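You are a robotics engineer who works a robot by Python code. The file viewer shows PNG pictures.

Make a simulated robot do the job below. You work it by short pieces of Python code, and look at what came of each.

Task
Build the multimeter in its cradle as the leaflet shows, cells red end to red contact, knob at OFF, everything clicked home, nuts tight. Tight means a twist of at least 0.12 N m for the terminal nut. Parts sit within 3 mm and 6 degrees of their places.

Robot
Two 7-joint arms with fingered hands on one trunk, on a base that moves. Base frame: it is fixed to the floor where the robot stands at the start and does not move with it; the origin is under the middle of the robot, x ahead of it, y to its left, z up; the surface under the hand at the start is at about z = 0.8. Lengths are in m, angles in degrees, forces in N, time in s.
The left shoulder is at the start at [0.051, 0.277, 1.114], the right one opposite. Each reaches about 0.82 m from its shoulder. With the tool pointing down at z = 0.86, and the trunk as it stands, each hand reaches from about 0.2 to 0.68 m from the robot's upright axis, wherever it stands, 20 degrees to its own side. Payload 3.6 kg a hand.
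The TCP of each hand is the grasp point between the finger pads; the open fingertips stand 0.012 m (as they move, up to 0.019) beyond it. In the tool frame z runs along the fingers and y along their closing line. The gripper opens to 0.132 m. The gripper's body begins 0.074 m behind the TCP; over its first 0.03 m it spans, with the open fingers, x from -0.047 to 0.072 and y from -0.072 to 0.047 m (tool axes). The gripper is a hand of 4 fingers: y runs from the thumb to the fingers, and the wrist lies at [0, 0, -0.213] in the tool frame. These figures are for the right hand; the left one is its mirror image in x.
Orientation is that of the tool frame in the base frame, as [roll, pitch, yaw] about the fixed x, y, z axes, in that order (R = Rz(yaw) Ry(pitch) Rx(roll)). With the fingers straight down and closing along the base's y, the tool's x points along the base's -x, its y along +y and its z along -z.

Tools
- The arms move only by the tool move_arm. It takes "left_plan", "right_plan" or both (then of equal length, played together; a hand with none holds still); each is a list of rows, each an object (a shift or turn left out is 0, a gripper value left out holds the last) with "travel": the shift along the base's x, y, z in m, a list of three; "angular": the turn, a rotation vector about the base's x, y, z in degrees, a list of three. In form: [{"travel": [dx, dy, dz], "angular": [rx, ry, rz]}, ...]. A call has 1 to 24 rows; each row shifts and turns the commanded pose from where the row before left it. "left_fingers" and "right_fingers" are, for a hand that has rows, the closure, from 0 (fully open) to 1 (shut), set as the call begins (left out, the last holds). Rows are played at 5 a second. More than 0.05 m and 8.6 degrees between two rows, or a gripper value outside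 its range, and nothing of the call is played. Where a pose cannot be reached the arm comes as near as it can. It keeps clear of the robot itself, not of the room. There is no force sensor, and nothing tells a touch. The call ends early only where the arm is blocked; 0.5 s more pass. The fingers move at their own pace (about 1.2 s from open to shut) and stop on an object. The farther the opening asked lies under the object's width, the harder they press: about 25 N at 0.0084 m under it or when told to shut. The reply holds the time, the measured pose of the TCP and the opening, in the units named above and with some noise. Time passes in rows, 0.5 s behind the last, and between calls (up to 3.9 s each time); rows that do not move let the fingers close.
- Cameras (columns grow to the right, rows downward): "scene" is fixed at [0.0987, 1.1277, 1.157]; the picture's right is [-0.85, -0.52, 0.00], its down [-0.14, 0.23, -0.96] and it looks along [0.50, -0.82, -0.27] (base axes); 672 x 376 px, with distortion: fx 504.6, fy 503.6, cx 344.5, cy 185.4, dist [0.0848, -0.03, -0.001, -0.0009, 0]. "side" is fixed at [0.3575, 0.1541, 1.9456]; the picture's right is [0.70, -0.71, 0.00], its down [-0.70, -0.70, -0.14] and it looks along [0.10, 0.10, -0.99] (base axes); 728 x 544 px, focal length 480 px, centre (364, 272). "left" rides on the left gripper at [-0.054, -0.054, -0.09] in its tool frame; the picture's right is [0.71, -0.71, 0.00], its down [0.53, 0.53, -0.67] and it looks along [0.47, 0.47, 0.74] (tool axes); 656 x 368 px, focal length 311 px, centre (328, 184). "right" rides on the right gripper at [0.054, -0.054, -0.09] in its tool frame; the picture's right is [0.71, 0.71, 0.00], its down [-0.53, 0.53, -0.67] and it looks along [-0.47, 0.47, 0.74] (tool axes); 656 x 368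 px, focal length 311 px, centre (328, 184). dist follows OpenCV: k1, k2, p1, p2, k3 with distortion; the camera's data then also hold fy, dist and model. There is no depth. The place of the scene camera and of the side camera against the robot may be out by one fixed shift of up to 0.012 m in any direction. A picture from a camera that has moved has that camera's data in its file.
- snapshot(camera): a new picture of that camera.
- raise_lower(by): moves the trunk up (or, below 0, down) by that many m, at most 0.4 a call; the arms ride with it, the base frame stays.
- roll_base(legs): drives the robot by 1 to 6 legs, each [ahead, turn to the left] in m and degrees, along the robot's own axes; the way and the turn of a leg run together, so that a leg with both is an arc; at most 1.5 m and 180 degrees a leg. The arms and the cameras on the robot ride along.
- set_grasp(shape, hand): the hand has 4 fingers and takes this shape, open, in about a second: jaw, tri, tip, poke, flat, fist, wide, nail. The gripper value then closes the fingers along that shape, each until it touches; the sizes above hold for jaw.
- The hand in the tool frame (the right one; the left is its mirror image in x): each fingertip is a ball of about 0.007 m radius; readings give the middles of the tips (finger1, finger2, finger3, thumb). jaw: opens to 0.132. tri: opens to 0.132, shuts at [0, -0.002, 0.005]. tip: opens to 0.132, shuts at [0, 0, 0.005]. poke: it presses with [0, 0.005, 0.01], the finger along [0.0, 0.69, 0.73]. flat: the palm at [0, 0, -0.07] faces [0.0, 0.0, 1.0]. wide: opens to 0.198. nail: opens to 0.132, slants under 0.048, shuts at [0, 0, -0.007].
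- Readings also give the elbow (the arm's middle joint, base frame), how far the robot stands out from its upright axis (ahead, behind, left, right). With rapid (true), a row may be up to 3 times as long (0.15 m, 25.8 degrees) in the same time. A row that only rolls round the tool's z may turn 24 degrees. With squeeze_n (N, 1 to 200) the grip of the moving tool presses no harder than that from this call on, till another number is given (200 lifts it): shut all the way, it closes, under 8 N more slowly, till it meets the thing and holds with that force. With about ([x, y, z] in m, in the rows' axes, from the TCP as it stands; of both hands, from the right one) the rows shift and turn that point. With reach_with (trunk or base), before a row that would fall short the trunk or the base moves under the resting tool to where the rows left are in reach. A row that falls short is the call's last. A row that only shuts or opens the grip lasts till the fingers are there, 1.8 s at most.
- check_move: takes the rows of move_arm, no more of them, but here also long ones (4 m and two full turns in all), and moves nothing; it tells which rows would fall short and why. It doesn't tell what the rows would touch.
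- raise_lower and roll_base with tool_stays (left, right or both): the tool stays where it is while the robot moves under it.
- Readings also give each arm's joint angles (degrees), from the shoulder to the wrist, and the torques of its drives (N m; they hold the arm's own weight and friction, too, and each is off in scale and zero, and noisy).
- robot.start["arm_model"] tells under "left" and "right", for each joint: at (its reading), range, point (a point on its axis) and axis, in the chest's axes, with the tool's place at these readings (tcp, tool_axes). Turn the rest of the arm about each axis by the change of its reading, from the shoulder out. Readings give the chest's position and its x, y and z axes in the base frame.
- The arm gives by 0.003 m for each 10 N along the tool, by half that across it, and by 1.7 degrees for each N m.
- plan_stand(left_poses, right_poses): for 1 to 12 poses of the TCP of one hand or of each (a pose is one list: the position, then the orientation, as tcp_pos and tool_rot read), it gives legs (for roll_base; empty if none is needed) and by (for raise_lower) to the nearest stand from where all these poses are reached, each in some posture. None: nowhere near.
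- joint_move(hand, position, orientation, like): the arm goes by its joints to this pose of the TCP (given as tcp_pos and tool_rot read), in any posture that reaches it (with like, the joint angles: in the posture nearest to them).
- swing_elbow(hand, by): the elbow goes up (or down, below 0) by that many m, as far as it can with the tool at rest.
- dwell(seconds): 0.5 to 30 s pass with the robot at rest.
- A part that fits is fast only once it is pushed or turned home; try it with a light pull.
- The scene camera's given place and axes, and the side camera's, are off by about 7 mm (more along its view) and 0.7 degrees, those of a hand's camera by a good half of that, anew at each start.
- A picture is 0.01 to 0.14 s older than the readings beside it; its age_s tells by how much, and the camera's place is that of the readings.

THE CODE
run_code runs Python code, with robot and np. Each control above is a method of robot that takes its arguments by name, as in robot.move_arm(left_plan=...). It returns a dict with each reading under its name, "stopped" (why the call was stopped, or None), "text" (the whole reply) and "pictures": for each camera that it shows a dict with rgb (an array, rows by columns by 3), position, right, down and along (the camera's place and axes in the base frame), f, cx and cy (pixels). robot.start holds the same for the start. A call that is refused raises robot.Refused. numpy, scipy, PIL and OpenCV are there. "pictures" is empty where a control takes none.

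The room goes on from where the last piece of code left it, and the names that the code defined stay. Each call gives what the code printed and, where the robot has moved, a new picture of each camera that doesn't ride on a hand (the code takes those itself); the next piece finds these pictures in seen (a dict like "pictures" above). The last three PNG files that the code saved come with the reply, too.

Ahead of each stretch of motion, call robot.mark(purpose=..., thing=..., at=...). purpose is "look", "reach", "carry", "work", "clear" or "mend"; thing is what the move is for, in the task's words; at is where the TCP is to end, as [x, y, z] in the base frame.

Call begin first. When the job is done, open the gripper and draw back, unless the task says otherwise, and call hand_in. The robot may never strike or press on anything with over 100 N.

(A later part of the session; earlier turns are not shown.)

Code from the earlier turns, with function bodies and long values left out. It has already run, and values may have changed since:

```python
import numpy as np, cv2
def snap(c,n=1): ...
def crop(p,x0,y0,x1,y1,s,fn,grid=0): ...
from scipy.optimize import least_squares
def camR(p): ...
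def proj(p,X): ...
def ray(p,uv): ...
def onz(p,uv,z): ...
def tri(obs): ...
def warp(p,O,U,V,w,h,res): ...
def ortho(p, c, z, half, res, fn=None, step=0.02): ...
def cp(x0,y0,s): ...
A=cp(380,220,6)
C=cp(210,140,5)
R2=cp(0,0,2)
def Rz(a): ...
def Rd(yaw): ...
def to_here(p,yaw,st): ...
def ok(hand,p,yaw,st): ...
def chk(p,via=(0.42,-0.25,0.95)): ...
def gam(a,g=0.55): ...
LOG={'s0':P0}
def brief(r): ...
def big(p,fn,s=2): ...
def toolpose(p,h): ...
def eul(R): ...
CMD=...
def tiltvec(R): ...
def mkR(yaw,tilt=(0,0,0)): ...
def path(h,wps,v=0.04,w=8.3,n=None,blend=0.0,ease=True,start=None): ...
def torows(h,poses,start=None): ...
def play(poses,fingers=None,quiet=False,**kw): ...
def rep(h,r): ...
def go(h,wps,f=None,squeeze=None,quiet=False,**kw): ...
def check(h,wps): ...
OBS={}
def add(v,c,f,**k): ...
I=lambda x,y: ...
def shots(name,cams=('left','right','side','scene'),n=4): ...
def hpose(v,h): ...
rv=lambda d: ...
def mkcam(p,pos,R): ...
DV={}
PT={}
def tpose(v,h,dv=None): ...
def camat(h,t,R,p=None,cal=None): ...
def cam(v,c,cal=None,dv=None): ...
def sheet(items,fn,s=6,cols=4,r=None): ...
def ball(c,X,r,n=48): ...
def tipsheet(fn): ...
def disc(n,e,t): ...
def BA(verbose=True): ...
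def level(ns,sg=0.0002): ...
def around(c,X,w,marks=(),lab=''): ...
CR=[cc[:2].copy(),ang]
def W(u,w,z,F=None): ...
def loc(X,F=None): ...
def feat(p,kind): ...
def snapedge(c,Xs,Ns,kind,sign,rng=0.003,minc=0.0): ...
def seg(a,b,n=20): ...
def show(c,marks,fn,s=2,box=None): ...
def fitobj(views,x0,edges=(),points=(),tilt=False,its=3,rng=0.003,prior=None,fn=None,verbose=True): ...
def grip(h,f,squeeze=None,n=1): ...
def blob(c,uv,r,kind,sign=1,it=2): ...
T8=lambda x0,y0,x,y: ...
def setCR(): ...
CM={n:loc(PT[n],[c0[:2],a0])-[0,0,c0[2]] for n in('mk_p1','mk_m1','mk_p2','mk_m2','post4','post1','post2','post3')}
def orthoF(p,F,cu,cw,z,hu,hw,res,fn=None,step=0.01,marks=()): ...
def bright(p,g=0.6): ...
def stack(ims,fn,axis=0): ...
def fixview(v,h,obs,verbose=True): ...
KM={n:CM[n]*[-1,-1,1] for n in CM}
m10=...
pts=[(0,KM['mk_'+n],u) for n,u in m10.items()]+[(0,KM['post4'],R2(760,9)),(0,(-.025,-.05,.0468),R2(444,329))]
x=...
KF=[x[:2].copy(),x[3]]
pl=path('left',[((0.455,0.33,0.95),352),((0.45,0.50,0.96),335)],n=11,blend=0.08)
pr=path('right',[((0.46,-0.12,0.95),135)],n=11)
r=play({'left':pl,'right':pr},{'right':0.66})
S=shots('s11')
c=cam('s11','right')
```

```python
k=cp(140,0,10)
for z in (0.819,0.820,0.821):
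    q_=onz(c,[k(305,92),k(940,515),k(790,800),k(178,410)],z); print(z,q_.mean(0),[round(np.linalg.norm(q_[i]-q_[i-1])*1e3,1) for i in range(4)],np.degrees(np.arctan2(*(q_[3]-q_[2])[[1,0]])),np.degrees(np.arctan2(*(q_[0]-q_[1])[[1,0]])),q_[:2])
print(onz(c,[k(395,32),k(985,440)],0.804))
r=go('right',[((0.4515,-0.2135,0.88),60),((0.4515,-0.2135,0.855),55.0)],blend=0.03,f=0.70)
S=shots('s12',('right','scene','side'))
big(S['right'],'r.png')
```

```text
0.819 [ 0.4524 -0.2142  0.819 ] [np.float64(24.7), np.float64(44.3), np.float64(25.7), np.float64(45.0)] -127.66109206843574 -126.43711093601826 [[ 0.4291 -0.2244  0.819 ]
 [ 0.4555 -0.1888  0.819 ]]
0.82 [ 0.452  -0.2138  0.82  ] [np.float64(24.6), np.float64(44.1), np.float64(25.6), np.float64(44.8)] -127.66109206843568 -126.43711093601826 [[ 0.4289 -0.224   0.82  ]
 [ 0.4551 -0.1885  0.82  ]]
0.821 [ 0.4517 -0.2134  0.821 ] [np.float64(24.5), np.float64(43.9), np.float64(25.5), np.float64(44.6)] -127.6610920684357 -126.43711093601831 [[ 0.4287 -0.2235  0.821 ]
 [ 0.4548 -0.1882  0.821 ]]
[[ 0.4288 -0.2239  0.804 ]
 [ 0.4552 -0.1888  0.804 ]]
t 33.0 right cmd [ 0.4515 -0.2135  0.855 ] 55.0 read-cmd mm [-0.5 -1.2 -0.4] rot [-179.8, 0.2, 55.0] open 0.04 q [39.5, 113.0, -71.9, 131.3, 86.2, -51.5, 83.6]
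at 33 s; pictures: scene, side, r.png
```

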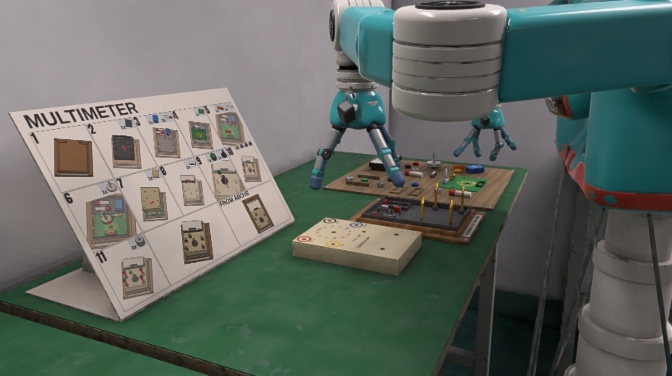

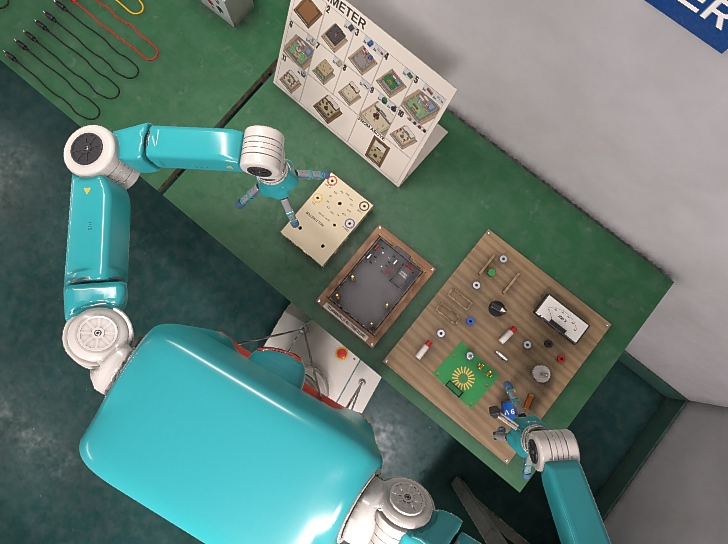

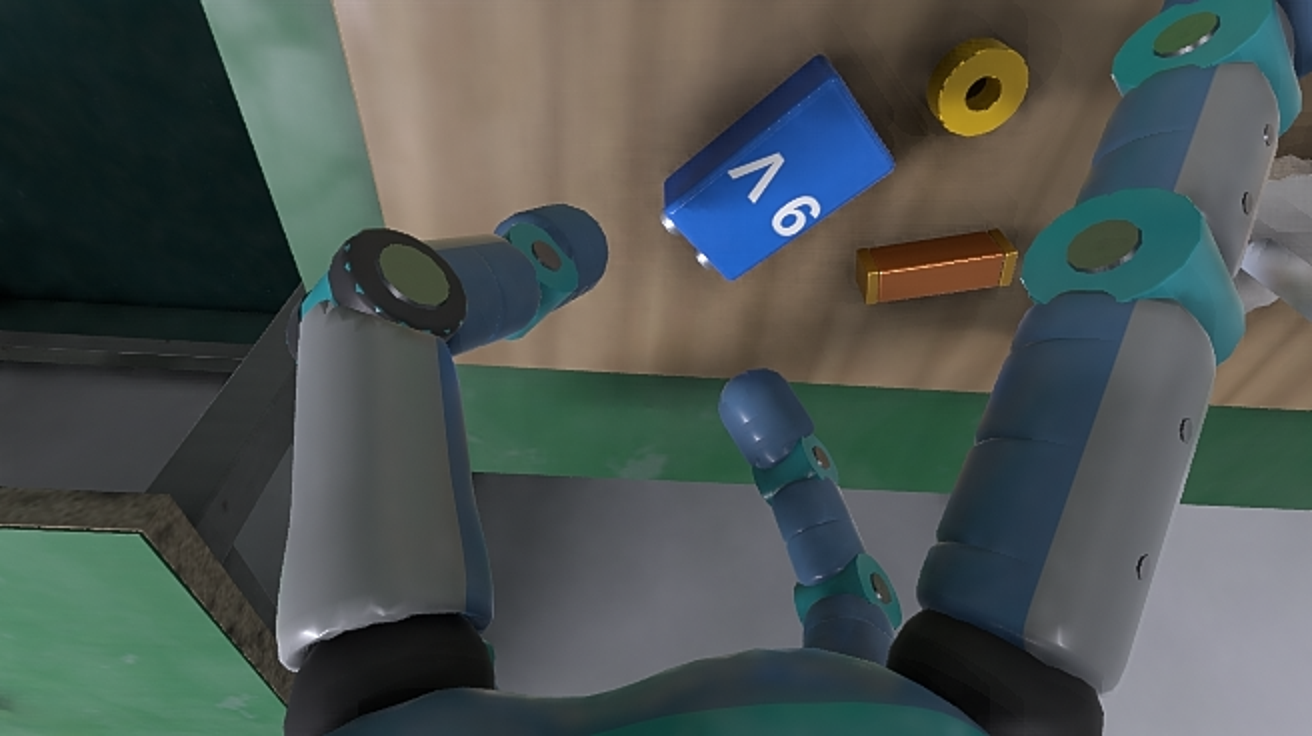

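```python
def boxedges(L,Wd,H,camloc,kind,sign,vi=0,fr=0.8,skip=()):
    """silhouette edges of a box with top centre at the origin"""
    E=[]
    for n,(ax,s) in dict(xp=(0,1),xm=(0,-1),yp=(1,1),ym=(1,-1)).items():
        if n in skip: continue
        h=(L/2,Wd/2); z=-H if camloc[ax]*s>h[ax] else 0
        a=np.zeros(3);a[ax]=s*h[ax];a[2]=z;b=a.copy();a[1-ax]=-h[1-ax]*fr;b[1-ax]=h[1-ax]*fr;N=np.zeros(3);N[ax]=s
        E.append((vi,a,b,N,kind,sign))
    return E
def camloc(c,x): return Rz(x[3]).T@(c['position']-np.array(x[:3]))
def intool(v,h,x):
    t,R=tpose(v,h); yaw=np.degrees(np.arctan2(R[1,0],R[0,0])); return R.T@(np.array(x[:3])-t),(x[3]-yaw+180)%360-180
c=cam('s12','right'); x0=[0.452,-0.2138,0.8205,233]
for H_ in (0.016,0.017):
    x=fitobj([c,cam('s11','right')],x0,boxedges(.0445,.0255,H_,camloc(c,x0),'blue',-1)+boxedges(.0445,.0255,H_,camloc(cam('s11','right'),x0),'blue',-1,1))
x=fitobj([c],x0,boxedges(.0445,.0255,.0165,camloc(c,x0),'blue',-1),prior=[5,5,0.3,5],fn='a.png')
t,R=tpose('s12','right'); print(t,t-CMD['right'][0],intool('s12','right',x))
```

```text
fit [ 0.453  -0.2153  0.8174] [231.33   0.     0.  ] sd [0.14 0.2  0.4  0.35] res px [[-0.0, 0.5], -1.83, 0.18, 0.23, -0.15, 0.16, -0.21, -0.23]
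fit [ 0.4532 -0.2157  0.817 ] [231.78   0.     0.  ] sd [0.16 0.24 0.47 0.39] res px [-0.16, -1.04, 0.07, 0.57, -0.03, 0.22, -0.31, -0.11]
fit [ 0.452  -0.2174  0.8172] [232.12   0.     0.  ] sd [0.28 0.37 0.52 0.95] res px [[0.0, -0.1], -0.04, -0.16, 0.12]
[ 0.4504 -0.2144  0.8543] [-0.0011 -0.0009 -0.0007] (array([-0.0015,  0.0032,  0.0372]), np.float64(177.06084510766897))
at 33 s; pictures: a.png
```

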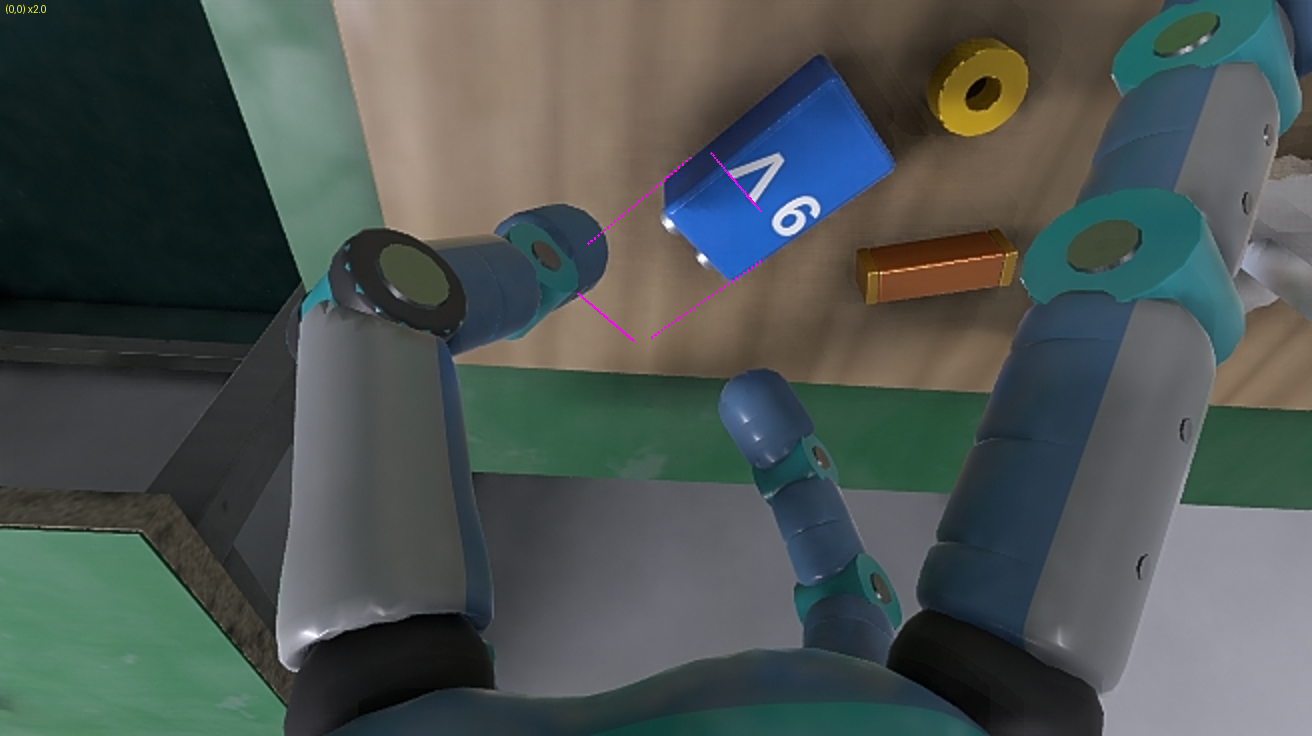

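```python
print('bat',onz(c,R2(783,180),0.8205),'yel',onz(c,R2(982,94),0.811),'shunt',onz(c,R2(942,275),0.814))
sheet([(LOG[v]['side'],(470,370,560,460),[],v) for v in('s0','s3','s11','s12')]+[(LOG[v]['scene'],(440,130,530,190),[],v) for v in('s0','s3','s11','s12')],'a.png',s=4.5)
print(LOG['s12']['r']['text'])
```

```text
bat [ 0.471  -0.1886  0.8205] yel [ 0.5091 -0.1666  0.811 ] shunt [ 0.5206 -0.2085  0.814 ]
t: 33.0
left_tcp_pos: [0.4488, 0.498, 0.9618]
left_tool_rot: [179.8, 0.0, -24.9]
left_opening: 0.1312
left_shape: tip
left_fingertips: [[-0.0952, 0.0002, -0.0091], [-0.0007, 0.0719, 0.0044], [0.0948, 0.0, -0.0082], [0.0, -0.0722, 0.0047]]
left_joint angles: [73.0, 53.8, -58.4, 106.9, -91.8, 97.4, 115.8]
left_joint torques: [14.06, 4.96, 5.79, 1.37, -0.07, 0.02, 0.03]
left_elbow: [0.2446, 0.7009, 1.1416]
right_tcp_pos: [0.451, -0.2147, 0.8546]
right_tool_rot: [-179.8, 0.2, 55.0]
right_opening: 0.04
right_shape: tip
right_fingertips: [[0.0954, 0.0004, -0.0085], [0.0002, 0.0273, 0.0054], [-0.0959, -0.0005, -0.0083], [0.0005, -0.026, 0.0051]]
right_joint angles: [39.5, 113.0, -71.9, 131.3, 86.2, -51.5, 83.6]
right_joint torques: [3.1, 12.03, 6.41, 0.07, -0.11, -0.09, -0.12]
right_elbow: [0.2826, -0.3624, 1.2514]
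right joints allow a turn about the tool's z of: [80.0, -250.0]
trunk travel left (down, up): [-0.422, 0.254]
robot x, y, heading: [0.0789, 0.1781, 16.4]
stands out: [0.527, 0.259, 0.522, 0.65]
chest position: [0.0855, 0.1802, 1.1443]
chest axes: [[0.9608, 0.2755, -0.0303], [-0.2756, 0.9613, 0.0], [0.0291, 0.0083, 0.9995]]
at 33 s; pictures: a.png
```

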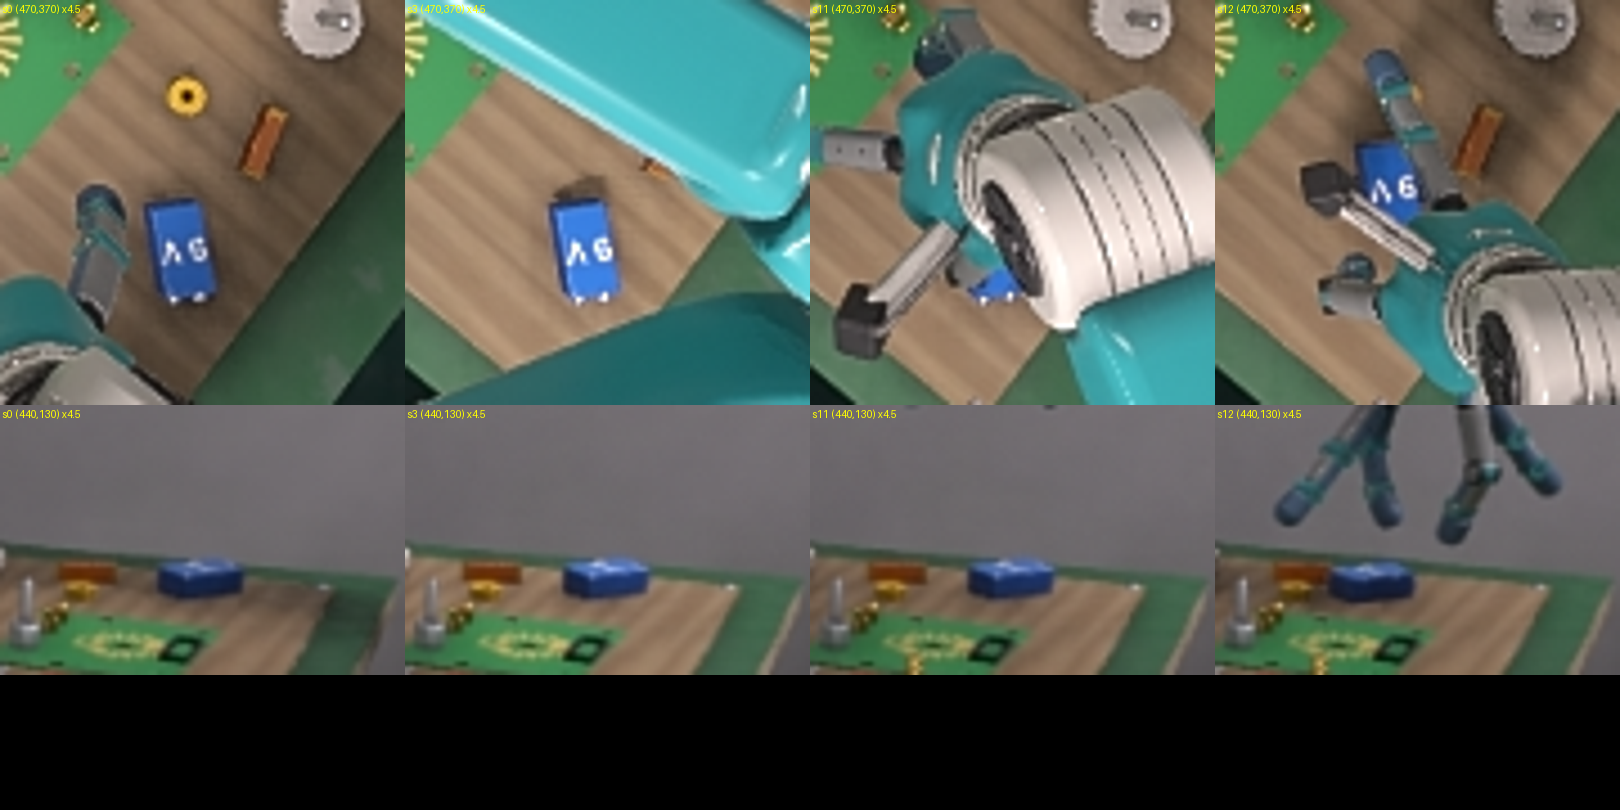

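```python
x0=[0.471,-0.1886,0.8205,233]
x=fitobj([c],x0,boxedges(.0445,.0255,.0165,camloc(c,x0),'blue',-1),prior=[5,5,0.3,5],fn='a.png')
x_=fitobj([c],x0,boxedges(.045,.026,.016,camloc(c,x0),'blue',-1))
print('shunt ends',onz(c,[R2(868,290),R2(1015,268)],0.814))
```

```text
fit [ 0.4708 -0.1915  0.8199] [231.55   0.     0.  ] sd [0.13 0.14 0.32 0.41] res px [-0.16, 0.08, -0.49, 0.32]
fit [ 0.4712 -0.1921  0.8182] [231.59   0.     0.  ] sd [0.14 0.15 0.35 0.41] res px [-0.21, 0.12, -0.44, 0.3]
shunt ends [[ 0.504  -0.2163  0.814 ]
 [ 0.5377 -0.2033  0.814 ]]
at 33 s; pictures: a.png
```

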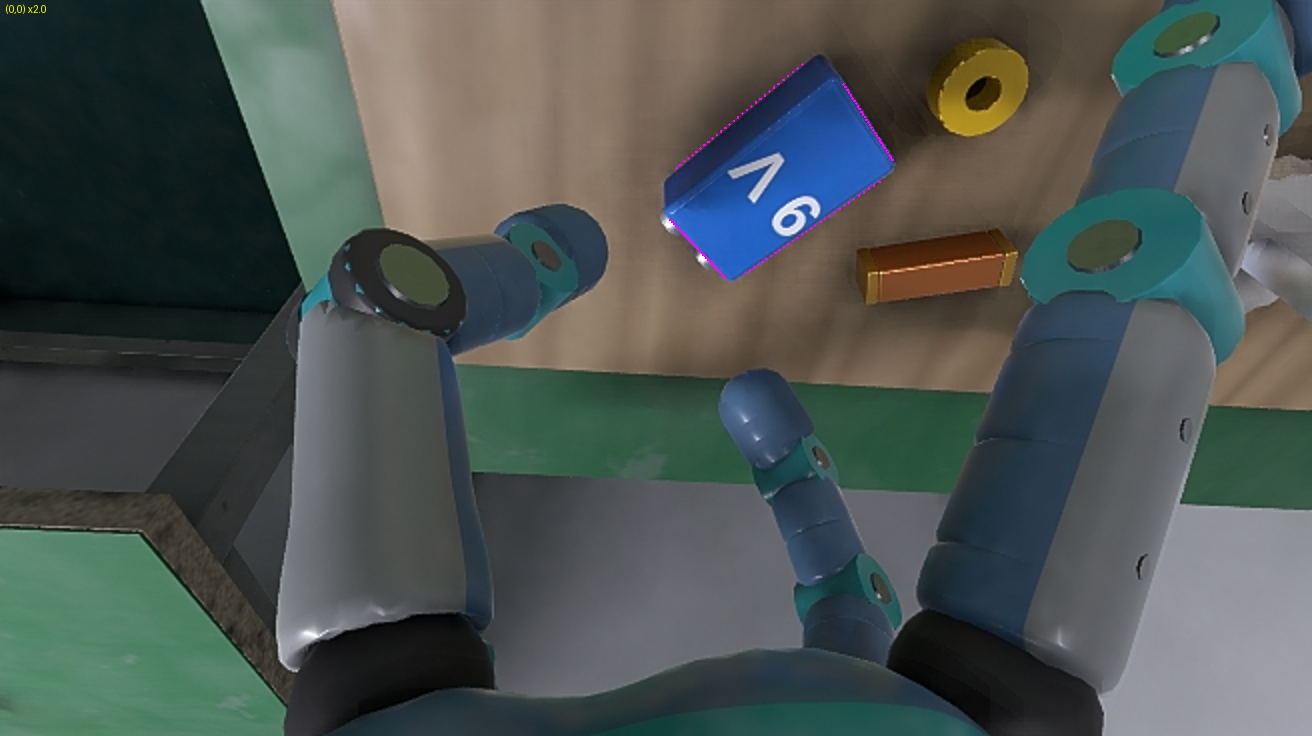

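```python
def off(v,h): return tpose(v,h)[0]-LOG[v]['cmd'][h][0]
tg=np.array([0.4708,-0.1912,0.8223])-off('s12','right')*[1,1,0.3]
robot.mark(purpose='reach',thing='9 V battery',at=[float(a) for a in tg])
r=go('right',[((tg[0],tg[1],0.846),51.7),(tg,51.7)],v=0.015,blend=0.012,f=0.725)
S=shots('s13',('right','scene'))
c=cam('s13','right'); x0=[0.4708,-0.1912,0.820,231.6]
big(S['right'],'r.png'); print(r['right_fingertips'],off('s13','right'))
```

```text
t 34.5 right cmd [ 0.4719 -0.1903  0.8225] 51.7 read-cmd mm [-0.5  0.1 -1.6] rot [-179.8, -0.1, 51.7] open 0.0356 q [38.8, 103.5, -71.3, 127.3, 80.1, -53.7, 93.2]
[[0.0937, 0.0, -0.0072], [0.0002, 0.0252, 0.0049], [-0.0933, 0.0002, -0.007], [0.0003, -0.025, 0.0048]] [-0.0009  0.0002 -0.0011]
at 34 s; pictures: scene, side, r.png
```

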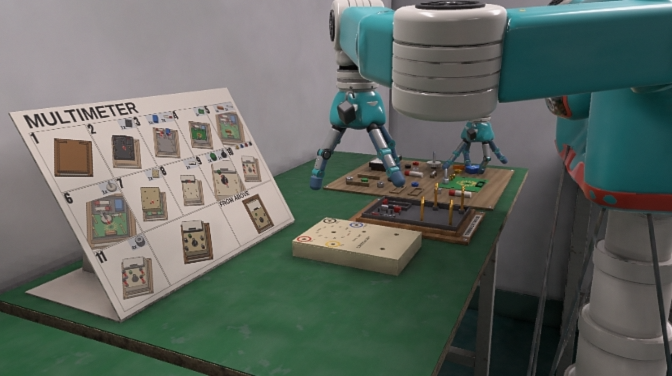

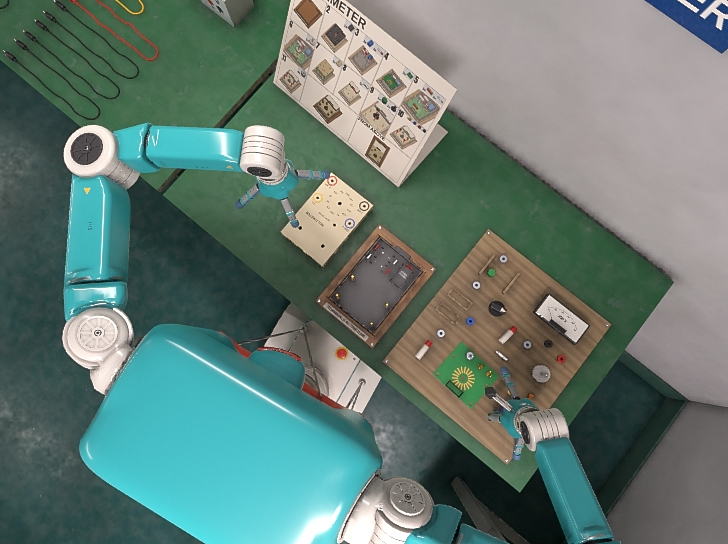

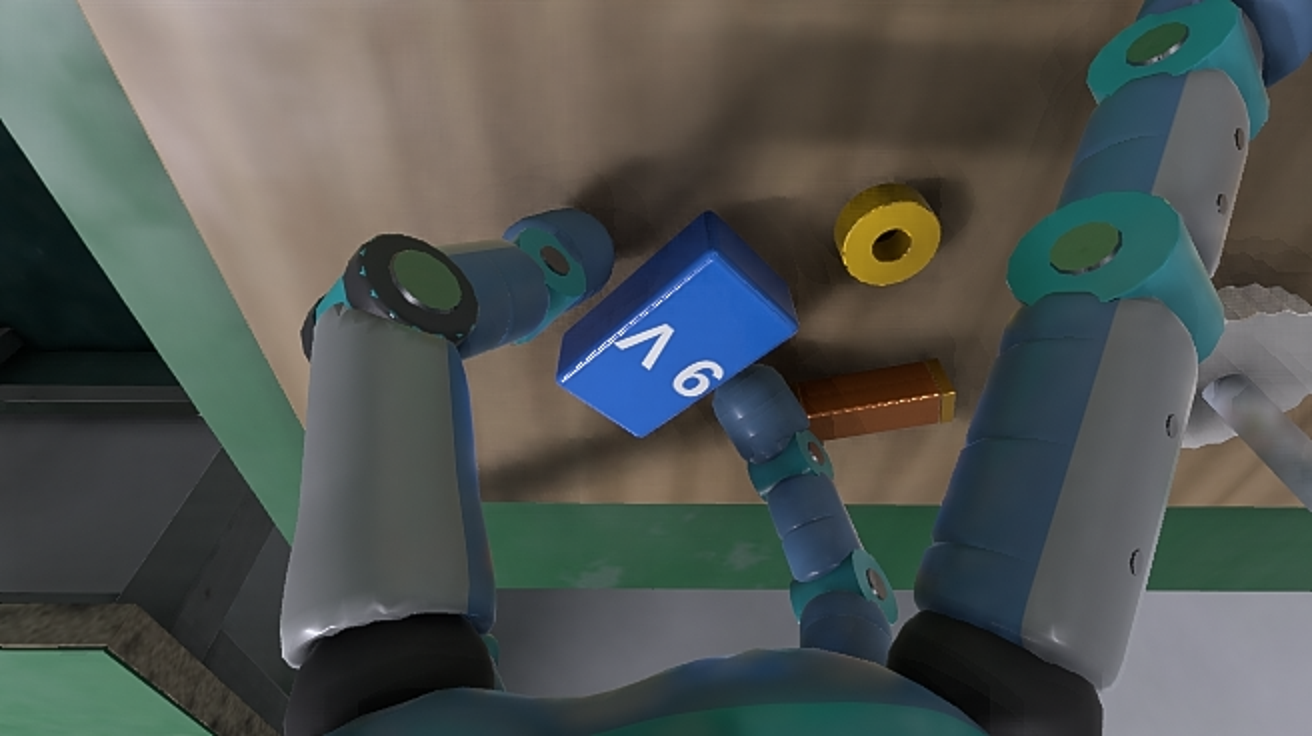

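```python
c12=cam('s12','right')
Q=[]
for a,b in [((716,250),(838,72)),((800,328),(897,165)),((640,439),(733,282)),((556,383),(666,212)),((709,209),(821,53))]:
    X,e=tri([(c,R2(*a)),(c12,R2(*b))]); Q.append(X); print(X,e)
print([round(np.linalg.norm(Q[i]-Q[(i+1)%4])*1e3,1) for i in range(4)],np.linalg.norm(Q[0]-Q[4]))
def batedges(c,x0): 
    E=boxedges(.0445,.026,.016,camloc(c,x0),'blue',-1,skip=('yp',))
    return E+[(0,(0.006,.013,0),(.019,.013,0),(0,1,0),'blue',-1),(0,(-0.02,.013,0),(-.014,.013,0),(0,1,0),'blue',-1)]
x=fitobj([c],x0,batedges(c,x0),prior=[5,5,0.7,5]); print(intool('s13','right',x))
r=grip('right',1.0,15)
S=shots('s14',('right',)); big(S['right'],'r.png')
c=cam('s14','right'); x=fitobj([c],x0,batedges(c,x0),prior=[5,5,0.7,5]); print(intool('s14','right',x))
```

```text
[ 0.476  -0.1666  0.8175] [array([-1.2, -0.9]), array([1. , 0.9])]
[ 0.496  -0.1825  0.8169] [array([-1.1, -0.7]), array([1. , 0.6])]
[ 0.4678 -0.2172  0.8187] [array([-0.4, -0.3]), array([0.3, 0.2])]
[ 0.4482 -0.2018  0.8184] [array([-0.9, -0.6]), array([0.8, 0.7])]
[ 0.4763 -0.1676  0.8002] [array([-0.6, -0.5]), array([0.5, 0.5])]
[np.float64(25.5), np.float64(44.7), np.float64(25.0), np.float64(44.9)] 0.017267108242524032
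fit [ 0.4719 -0.1912  0.8191] [231.9   0.    0. ] sd [0.13 0.27 0.32 0.28] res px [-0.28, 0.19, 0.68, -0.21, -0.16]
(array([-0.0003,  0.0013,  0.0023]), np.float64(-179.7349404532414))
t 35.8 right cmd [ 0.4719 -0.1903  0.8225] 51.7 read-cmd mm [-0.4 -0.2 -1.4] rot [-179.9, -0.1, 51.7] open 0.02 q [38.8, 103.6, -71.3, 127.3, 80.1, -53.7, 93.2]
tips [[0.0859, 0.0003, -0.0013], [0.0, 0.0167, 0.005], [-0.086, -0.0003, -0.0013], [-0.0001, -0.0161, 0.0058]]
fit [ 0.4717 -0.1908  0.8201] [231.57   0.     0.  ] sd [0.09 0.2  0.23 0.22] res px [-0.12, 0.1, 1.18, -0.04, -0.12]
(array([0.    , 0.0007, 0.0014]), np.float64(179.93244978080656))
at 36 s; pictures: scene, side, r.png
```

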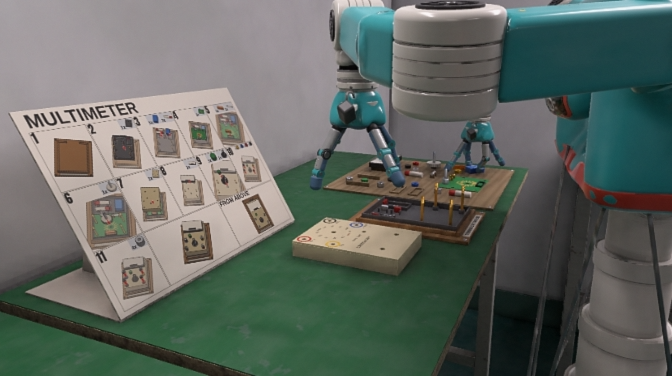

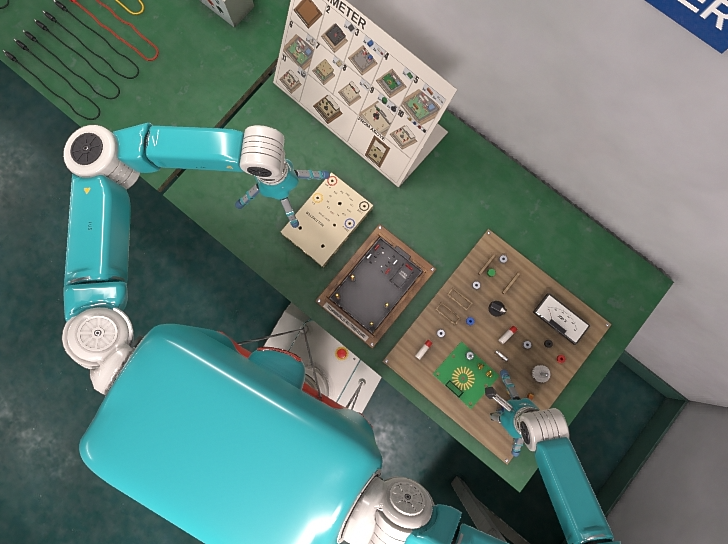

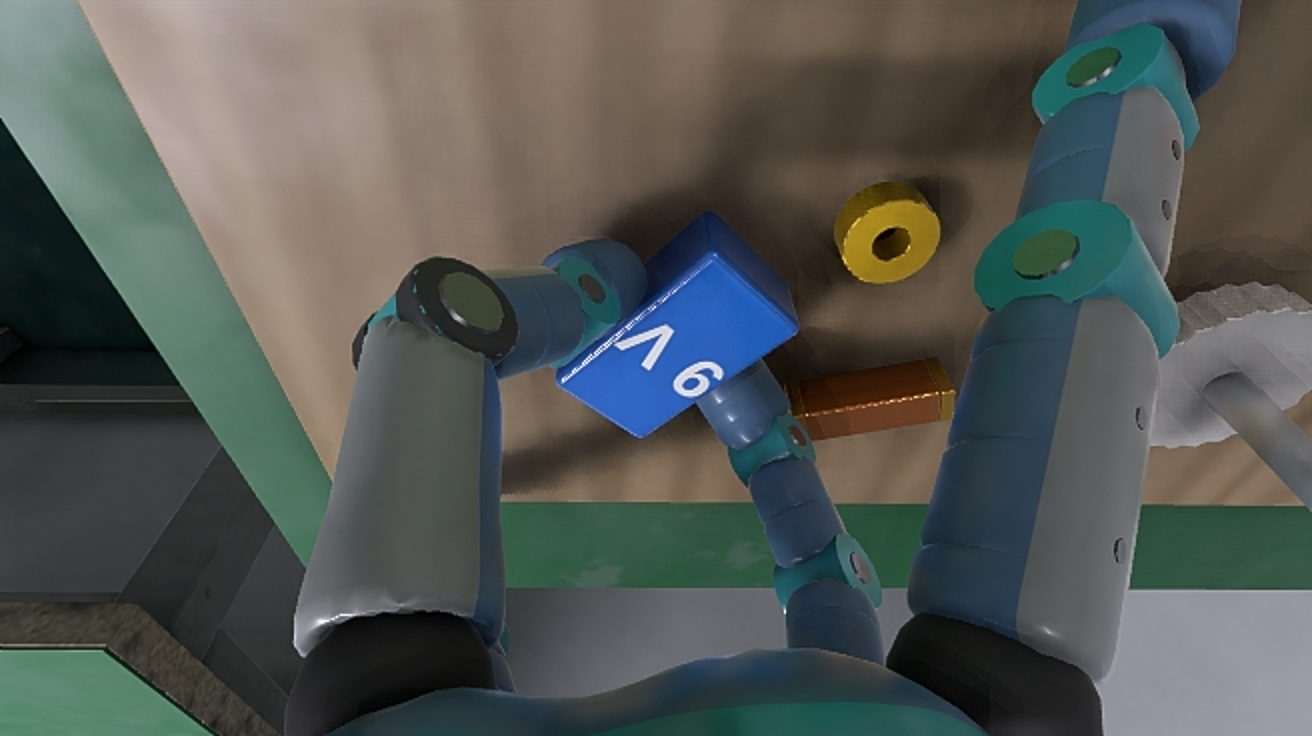

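```python
own=camat('right',np.zeros(3),np.eye(3))
print(onz(own,R2(606,281),0.005),onz(own,R2(734,396),0.005))
tg=W(0.0535,-0.0343,0.848,KF)
robot.mark(purpose='carry',thing='9 V battery',at=[float(tg[0]),float(tg[1]),0.826])
p=CMD['right'][0]
r=go('right',[((p[0],p[1],0.90),58),((tg[0],tg[1],0.90),184),(tg,186.1)],v=0.04,blend=0.04); print(r['right_fingertips'])
S=shots('s15'); big(S['right'],'r.png'); crop(S['left'],230,190,430,330,6,'l.png')
```

```text
[ 0.0022 -0.0191  0.005 ] [-0.0003  0.0212  0.005 ]
t 40.2 right cmd [0.5197 0.1998 0.848 ] 186.1 read-cmd mm [-1.5 -2.9 -1.5] rot [180.0, -0.1, -173.7] open 0.02 q [74.7, 37.3, -76.7, 100.3, 79.1, -83.0, -2.7]
[[0.0759, 0.0002, 0.0031], [0.0, 0.0167, 0.005], [-0.0762, 0.0, 0.0029], [-0.0001, -0.0161, 0.0058]]
at 40 s; pictures: scene, side, r.png, l.png
```

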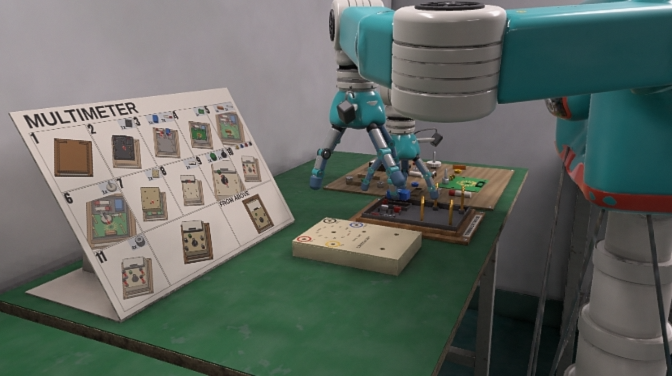

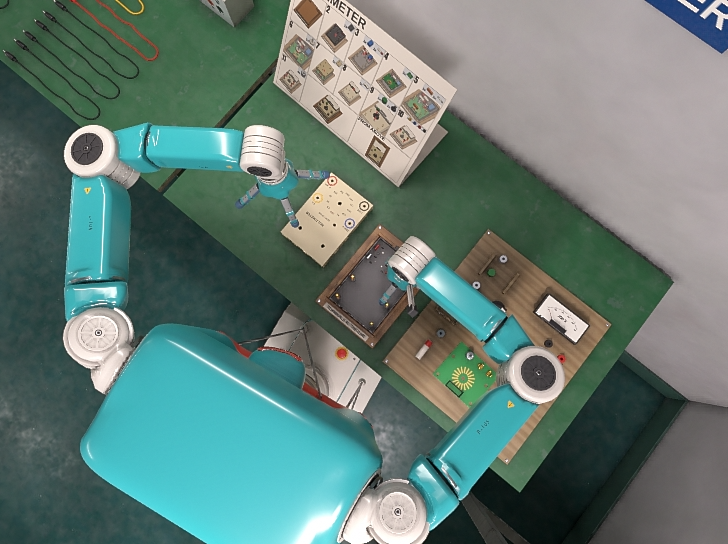

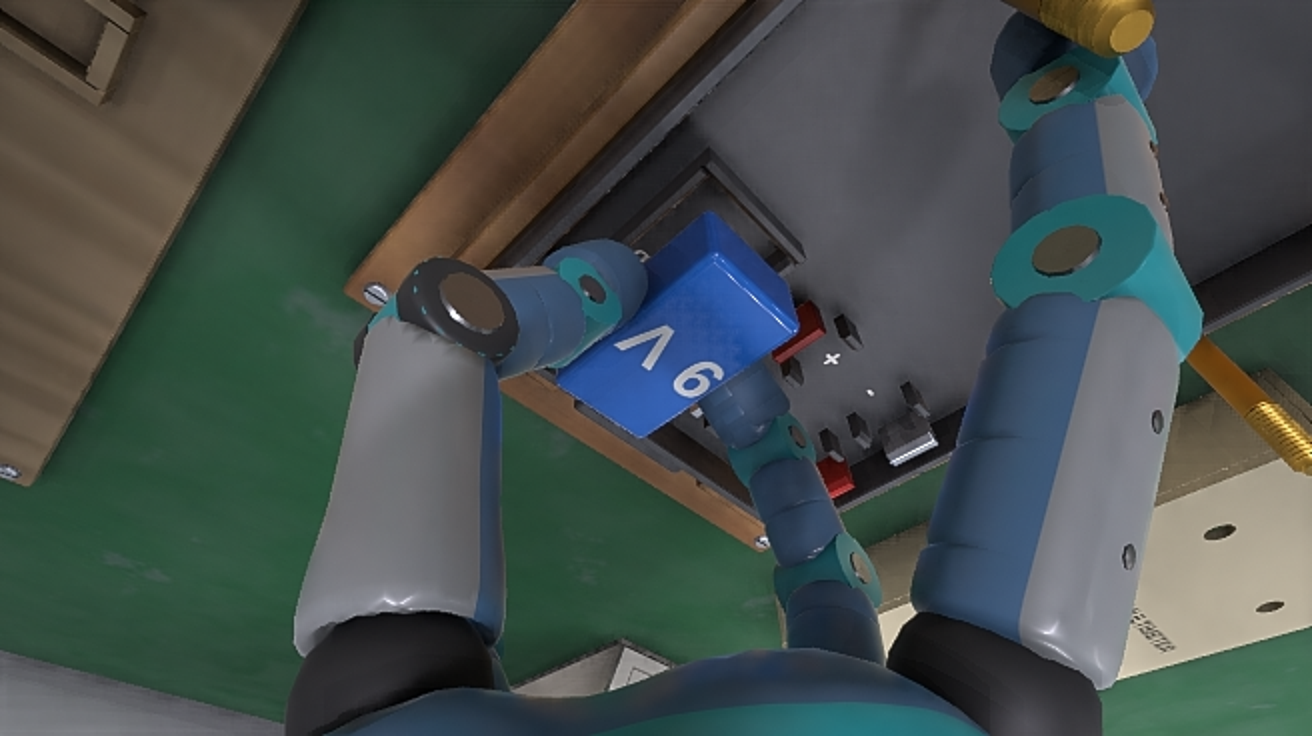

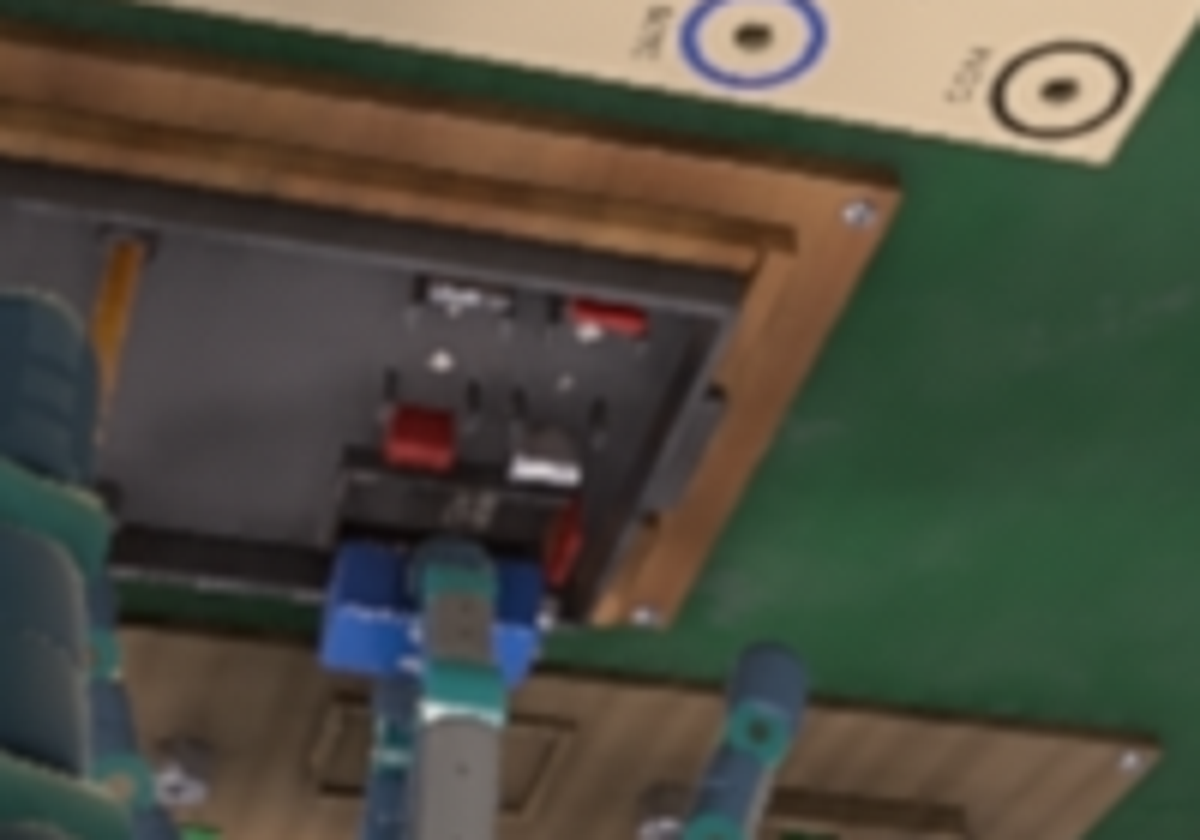

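```python
add('s10','left',I,**{'K'+n:u for n,u in m10.items()}); add('s10','left',R2,Kpost_fl=(760,9))
c=LOG['s15']['right']
add('s15','right',I,Kp1=blob(c,R2(831,358),7,'gray'),Km1=blob(c,R2(870,392),5,'gray'))
add('s15','right',R2,cr_fr=(375,293),cr_fl=(763,542),tray_fl=(9,470),Kpost_fr=(1131,31),mh_r=(1219,531),mh_l=(1270,606))
k=cp(230,190,6); c=LOG['s15']['left']
add('s15','left',I,Kp1=blob(c,k(441,361),4,'gray'),Km2=blob(c,k(566,382),3,'gray'),blue=blob(c,k(753,36),5,'gray',-1),blk=blob(c,k(1059,90),5,'gray',-1),cr_fl=k(857,213),tray_fl=k(1131,762))
for n in('mh_l','mh_r','pot','rot','yel','red'): add('s15','left',I,**{n:blob(c,OBS[('s11','left')][n],6,'gray',-1)})
k=cp(240,150,5)
add('s10','right',k,cr_nr=(1061,129),cr_fr=(120,377),cr_fl=(368,689),Kpost_fr=(729,527),Kpost_fl=(824,746),Kp1=(543,577),Km2=(448,594))
del OBS[('s10','right')]['Kp1'],OBS[('s10','right')]['Km2']
BA(False); setCR()
for n in ['Kp1','Km1','Km2','Kpost_fl','Kpost_fr']: print(n,loc(PT[n]),KM.get('mk_'+n[1:]))
print(DV[('s15','right')],off('s15','right'))
```

```text
cost 117.5 dof 416
left [-3.63  0.02  3.06  0.11  0.24  0.12] +- [0.2  0.21 0.36 0.06 0.06 0.05]
right [ 1.05 -5.54 -3.16 -0.12  0.21 -0.26] +- [0.24 0.22 0.4  0.05 0.06 0.05]
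side [-5.26  3.89  0.52 -0.27  0.23  0.63] +- [5.4  4.05 1.5  0.19 0.28 0.06]
scene [-13.27  12.44  -3.19   0.32  -0.17  -0.71] +- [1.18 0.97 1.05 0.06 0.07 0.07]
cradle [array([0.4618, 0.2288]), np.float64(6.046464626427659)]
Kp1 [0.0425 0.0179 0.8109] [ 0.0427  0.0182 -0.0123]
Km1 [0.0417 0.0365 0.8111] [ 0.042   0.037  -0.0122]
Km2 [0.0698 0.0167 0.8106] [ 0.0698  0.0172 -0.0121]
Kpost_fl [-0.0246  0.0492  0.8688] None
Kpost_fr [-0.0256 -0.0485  0.8671] None
[ 0.3647  0.3534  0.1711  0.0102 -0.0171  0.0077] [-0.0012 -0.0023 -0.0008]
at 40 s; pictures: none, as the robot has not moved
```

```python
cs_=[cam('s10','left'),cam('s10','right'),cam('s15','right'),cam('s15','left')]
KM['post_fl']=np.array([-.025,.05,.0468]);KM['post_fr']=np.array([-.025,-.05,.0468])
pts=[]
for i,kk in enumerate([('s10','left'),('s10','right'),('s15','right'),('s15','left')]):
    for n,u in OBS[kk].items():
        if n[0]=='K': pts.append((i,KM[n[1:]] if 'post' in n else KM['mk_'+n[1:]],u))
EK=[(0,(.09,-.065,0),(-.08,-.065,0),(0,-1,0),'warm',1),(0,(.095,-.06,0),(.095,-.03,0),(1,0,0),'warm',1),(0,(.095,.055,0),(.095,.03,0),(1,0,0),'warm',1),(0,(.08,.065,0),(.01,.065,0),(0,1,0),'warm',1),
 (1,(.0,.065,0),(-.05,.065,0),(0,1,0),'green',1),(1,(.095,-.06,0),(.095,-.035,0),(1,0,0),'warm',1),(2,(.055,.065,0),(.075,.065,0),(0,1,0),'green',1),(3,(-.02,-.065,0),(.02,-.065,0),(0,-1,0),'green',1)]
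x=fitobj(cs_,[*CR[0],0.8215,CR[1]],EK,pts,tilt=True); print(loc(x[:3]))
xk=fitobj(cs_,[*CR[0],0.8215,CR[1]],EK,pts); print(loc(xk[:3]))
c=cam('s10','right'); it=[]
for u in(0.118,-0.118):
    M=[proj(c,W(np.linspace(u,u*0.6,12),-0.0865,z)) for z in(0.800,0.806)]+[proj(c,W(np.linspace(u*.8,u*0.6,12),-0.0732,z)) for z in(0.806,0.814)]+[proj(c,W(np.linspace(u*.8,u*0.6,12),-0.065,z,[xk[:2],xk[3]])) for z in(0.820,0.823)]
    u0=proj(c,W(u*.83,-.075,.81)).astype(int); it.append((bright(c),(u0[0]-25,u0[1]-25,u0[0]+25,u0[1]+25),M,''))
sheet(it,'a.png',s=16)
```

```text
fit [0.4616 0.2283 0.8228] [6.09 0.21 0.18] sd [0.07 0.07 0.12 0.06 0.07 0.09] res px [-0.19, 0.01, -0.26, 0.16, 0.07, -0.08, 0.13, -0.0, [-0.0, -0.2], [0.3, -0.4], [0.2, -0.3], [0.1, -0.3], [-0.1, -0.9], [-0.1, 1.3], [-0.1, 1.1], [-0.2, -0.6], [-0.1, -0.6], [-0.2, -2.6], [-0.0, -0.1], [-0.2, -0.2]]
[-0.0002 -0.0004  0.8228]
fit [0.4617 0.2283 0.8226] [6.15 0.   0.  ] sd [0.07 0.07 0.08 0.06] res px [-0.2, 0.12, -0.21, 0.21, -0.02, -0.03, 0.26, 0.0, [0.0, -0.3], [0.2, -0.5], [0.2, -0.4], [0.2, -0.3], [-0.1, -2.0], [-0.0, 1.3], [-0.0, 0.8], [-0.3, -0.7], [-0.2, -0.8], [0.1, -2.2], [0.0, -0.2], [-0.2, -0.3]]
[-0.0001 -0.0004  0.8226]
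at 40 s; pictures: a.png
```

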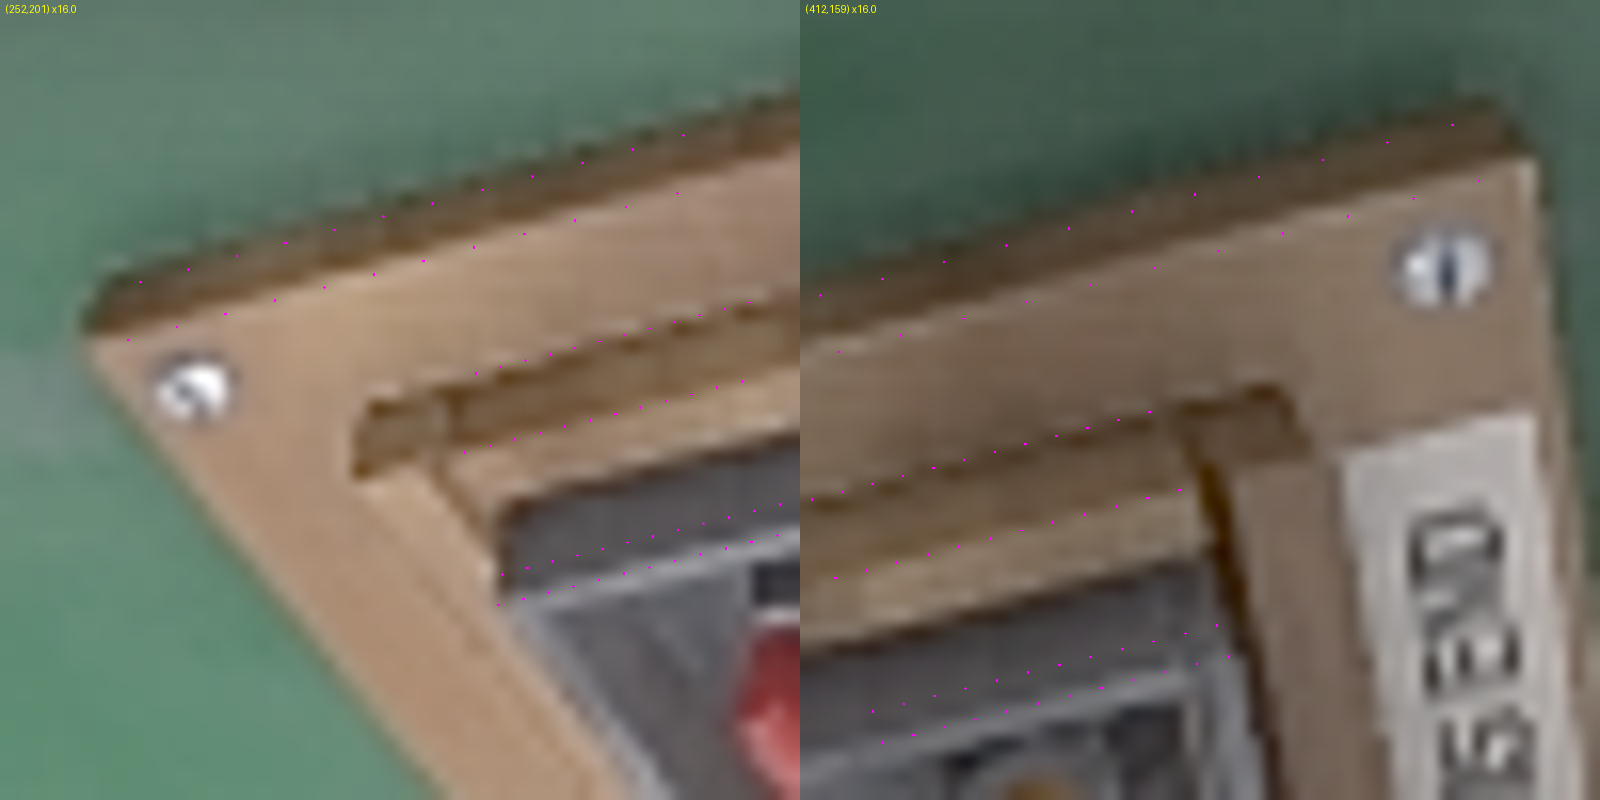

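```python
KF=[xk[:2].copy(),xk[3]]
o=off('s15','right')
a=W(0.0,0.005,0.84,KF)-o*[1,1,0]
robot.mark(purpose='work',thing='case back',at=[float(a[0]),float(a[1]),0.823])
r=go('right',[((a[0],a[1],0.846),200),((a[0],a[1],0.831),200)],v=0.02,blend=0.01); print(r['right_fingertips'],r['right_joint torques'])
S=shots('s16',('right','left'))
r=go('right',[((a[0],a[1],0.823),200)],v=0.002); print(r['right_fingertips'],r['right_joint torques'])
S=shots('s17',('right','left','scene'))
def track(p0,p1,uv,w=6,rng=5):
    a=p0['rgb'].astype(np.float32); b=p1['rgb'].astype(np.float32); k=8
    ta=cv2.resize(cv2.getRectSubPix(a,(2*w+1,2*w+1),tuple(map(float,uv))),None,fx=k,fy=k,interpolation=cv2.INTER_CUBIC)
    tb=cv2.resize(cv2.getRectSubPix(b,(2*(w+rng)+1,2*(w+rng)+1),tuple(map(float,uv))),None,fx=k,fy=k,interpolation=cv2.INTER_CUBIC)
    m=cv2.matchTemplate(tb,ta,cv2.TM_CCOEFF_NORMED); _,sc,_,l=cv2.minMaxLoc(m); return np.array(l)/k-rng,round(sc,2)
cl=cam('s15','left')
def casedrop(v0,v1,P_=(('contactA',(0.07,0.055,0.821)),('corner',(0.093,0.063,0.822)),('post',(-0.025,0.05,0.82)),('nearwall',(-0.08,0.05,0.822)))):
    ref=np.mean([track(LOG[v0]['left'],LOG[v1]['left'],proj(cl,PT[n]))[0] for n in('cr_fl','cr_nl','blue','blk')],0)
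    for n,X in P_:
        X=W(*X,KF); u=proj(cl,X); d,sc=track(LOG[v0]['left'],LOG[v1]['left'],u); J=proj(cl,X+[0,0,0.001])-u
        print(n,'dz mm',round(float((d-ref)@J/(J@J)),2),d-ref,sc)
casedrop('s15','s16'); casedrop('s15','s17')
big(S['right'],'r.png'); crop(S['left'],160,170,430,330,5,'l.png')
```

```text
t 41.6 right cmd [0.4623 0.2356 0.831 ] 200.0 read-cmd mm [-0.8 -1.6 -2.6] rot [179.9, 0.3, -159.9] open 0.02 q [74.8, 29.5, -79.6, 103.0, 75.6, -82.7, -5.7]
[[0.0759, 0.0002, 0.0031], [0.0, 0.0167, 0.005], [-0.0762, 0.0, 0.0029], [-0.0001, -0.0161, 0.0058]] [11.74, 3.66, 8.76, 0.72, -0.05, 0.02, -0.06]
t 42.8 right cmd [0.4623 0.2356 0.823 ] 200.0 read-cmd mm [-0.4 -1.5  4.1] rot [179.8, 0.4, -159.9] open 0.0209 q [74.5, 29.4, -79.8, 102.7, 75.1, -82.3, -5.8]
[[0.0759, 0.0002, 0.0031], [0.0, 0.0167, 0.005], [-0.0762, 0.0, 0.0029], [-0.0001, -0.0161, 0.0058]] [9.24, 2.06, 5.29, 0.17, -0.16, 0.36, -0.06]
contactA dz mm -0.1 [-0.25   -0.0625] 0.93
corner dz mm -0.44 [ 0.125  -0.3125] 0.96
post dz mm 0.64 [-0.625   0.3125] 0.63
nearwall dz mm 0.04 [-0.25   -0.0625] 0.98
contactA dz mm -0.32 [-0.0938 -0.2188] 0.91
corner dz mm -0.65 [ 0.2812 -0.4688] 0.97
post dz mm 0.2 [-0.4688  0.0312] 0.6
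nearwall dz mm -0.13 [ 0.0312 -0.0938] 0.98
at 43 s; pictures: scene, side, r.png, l.png
```

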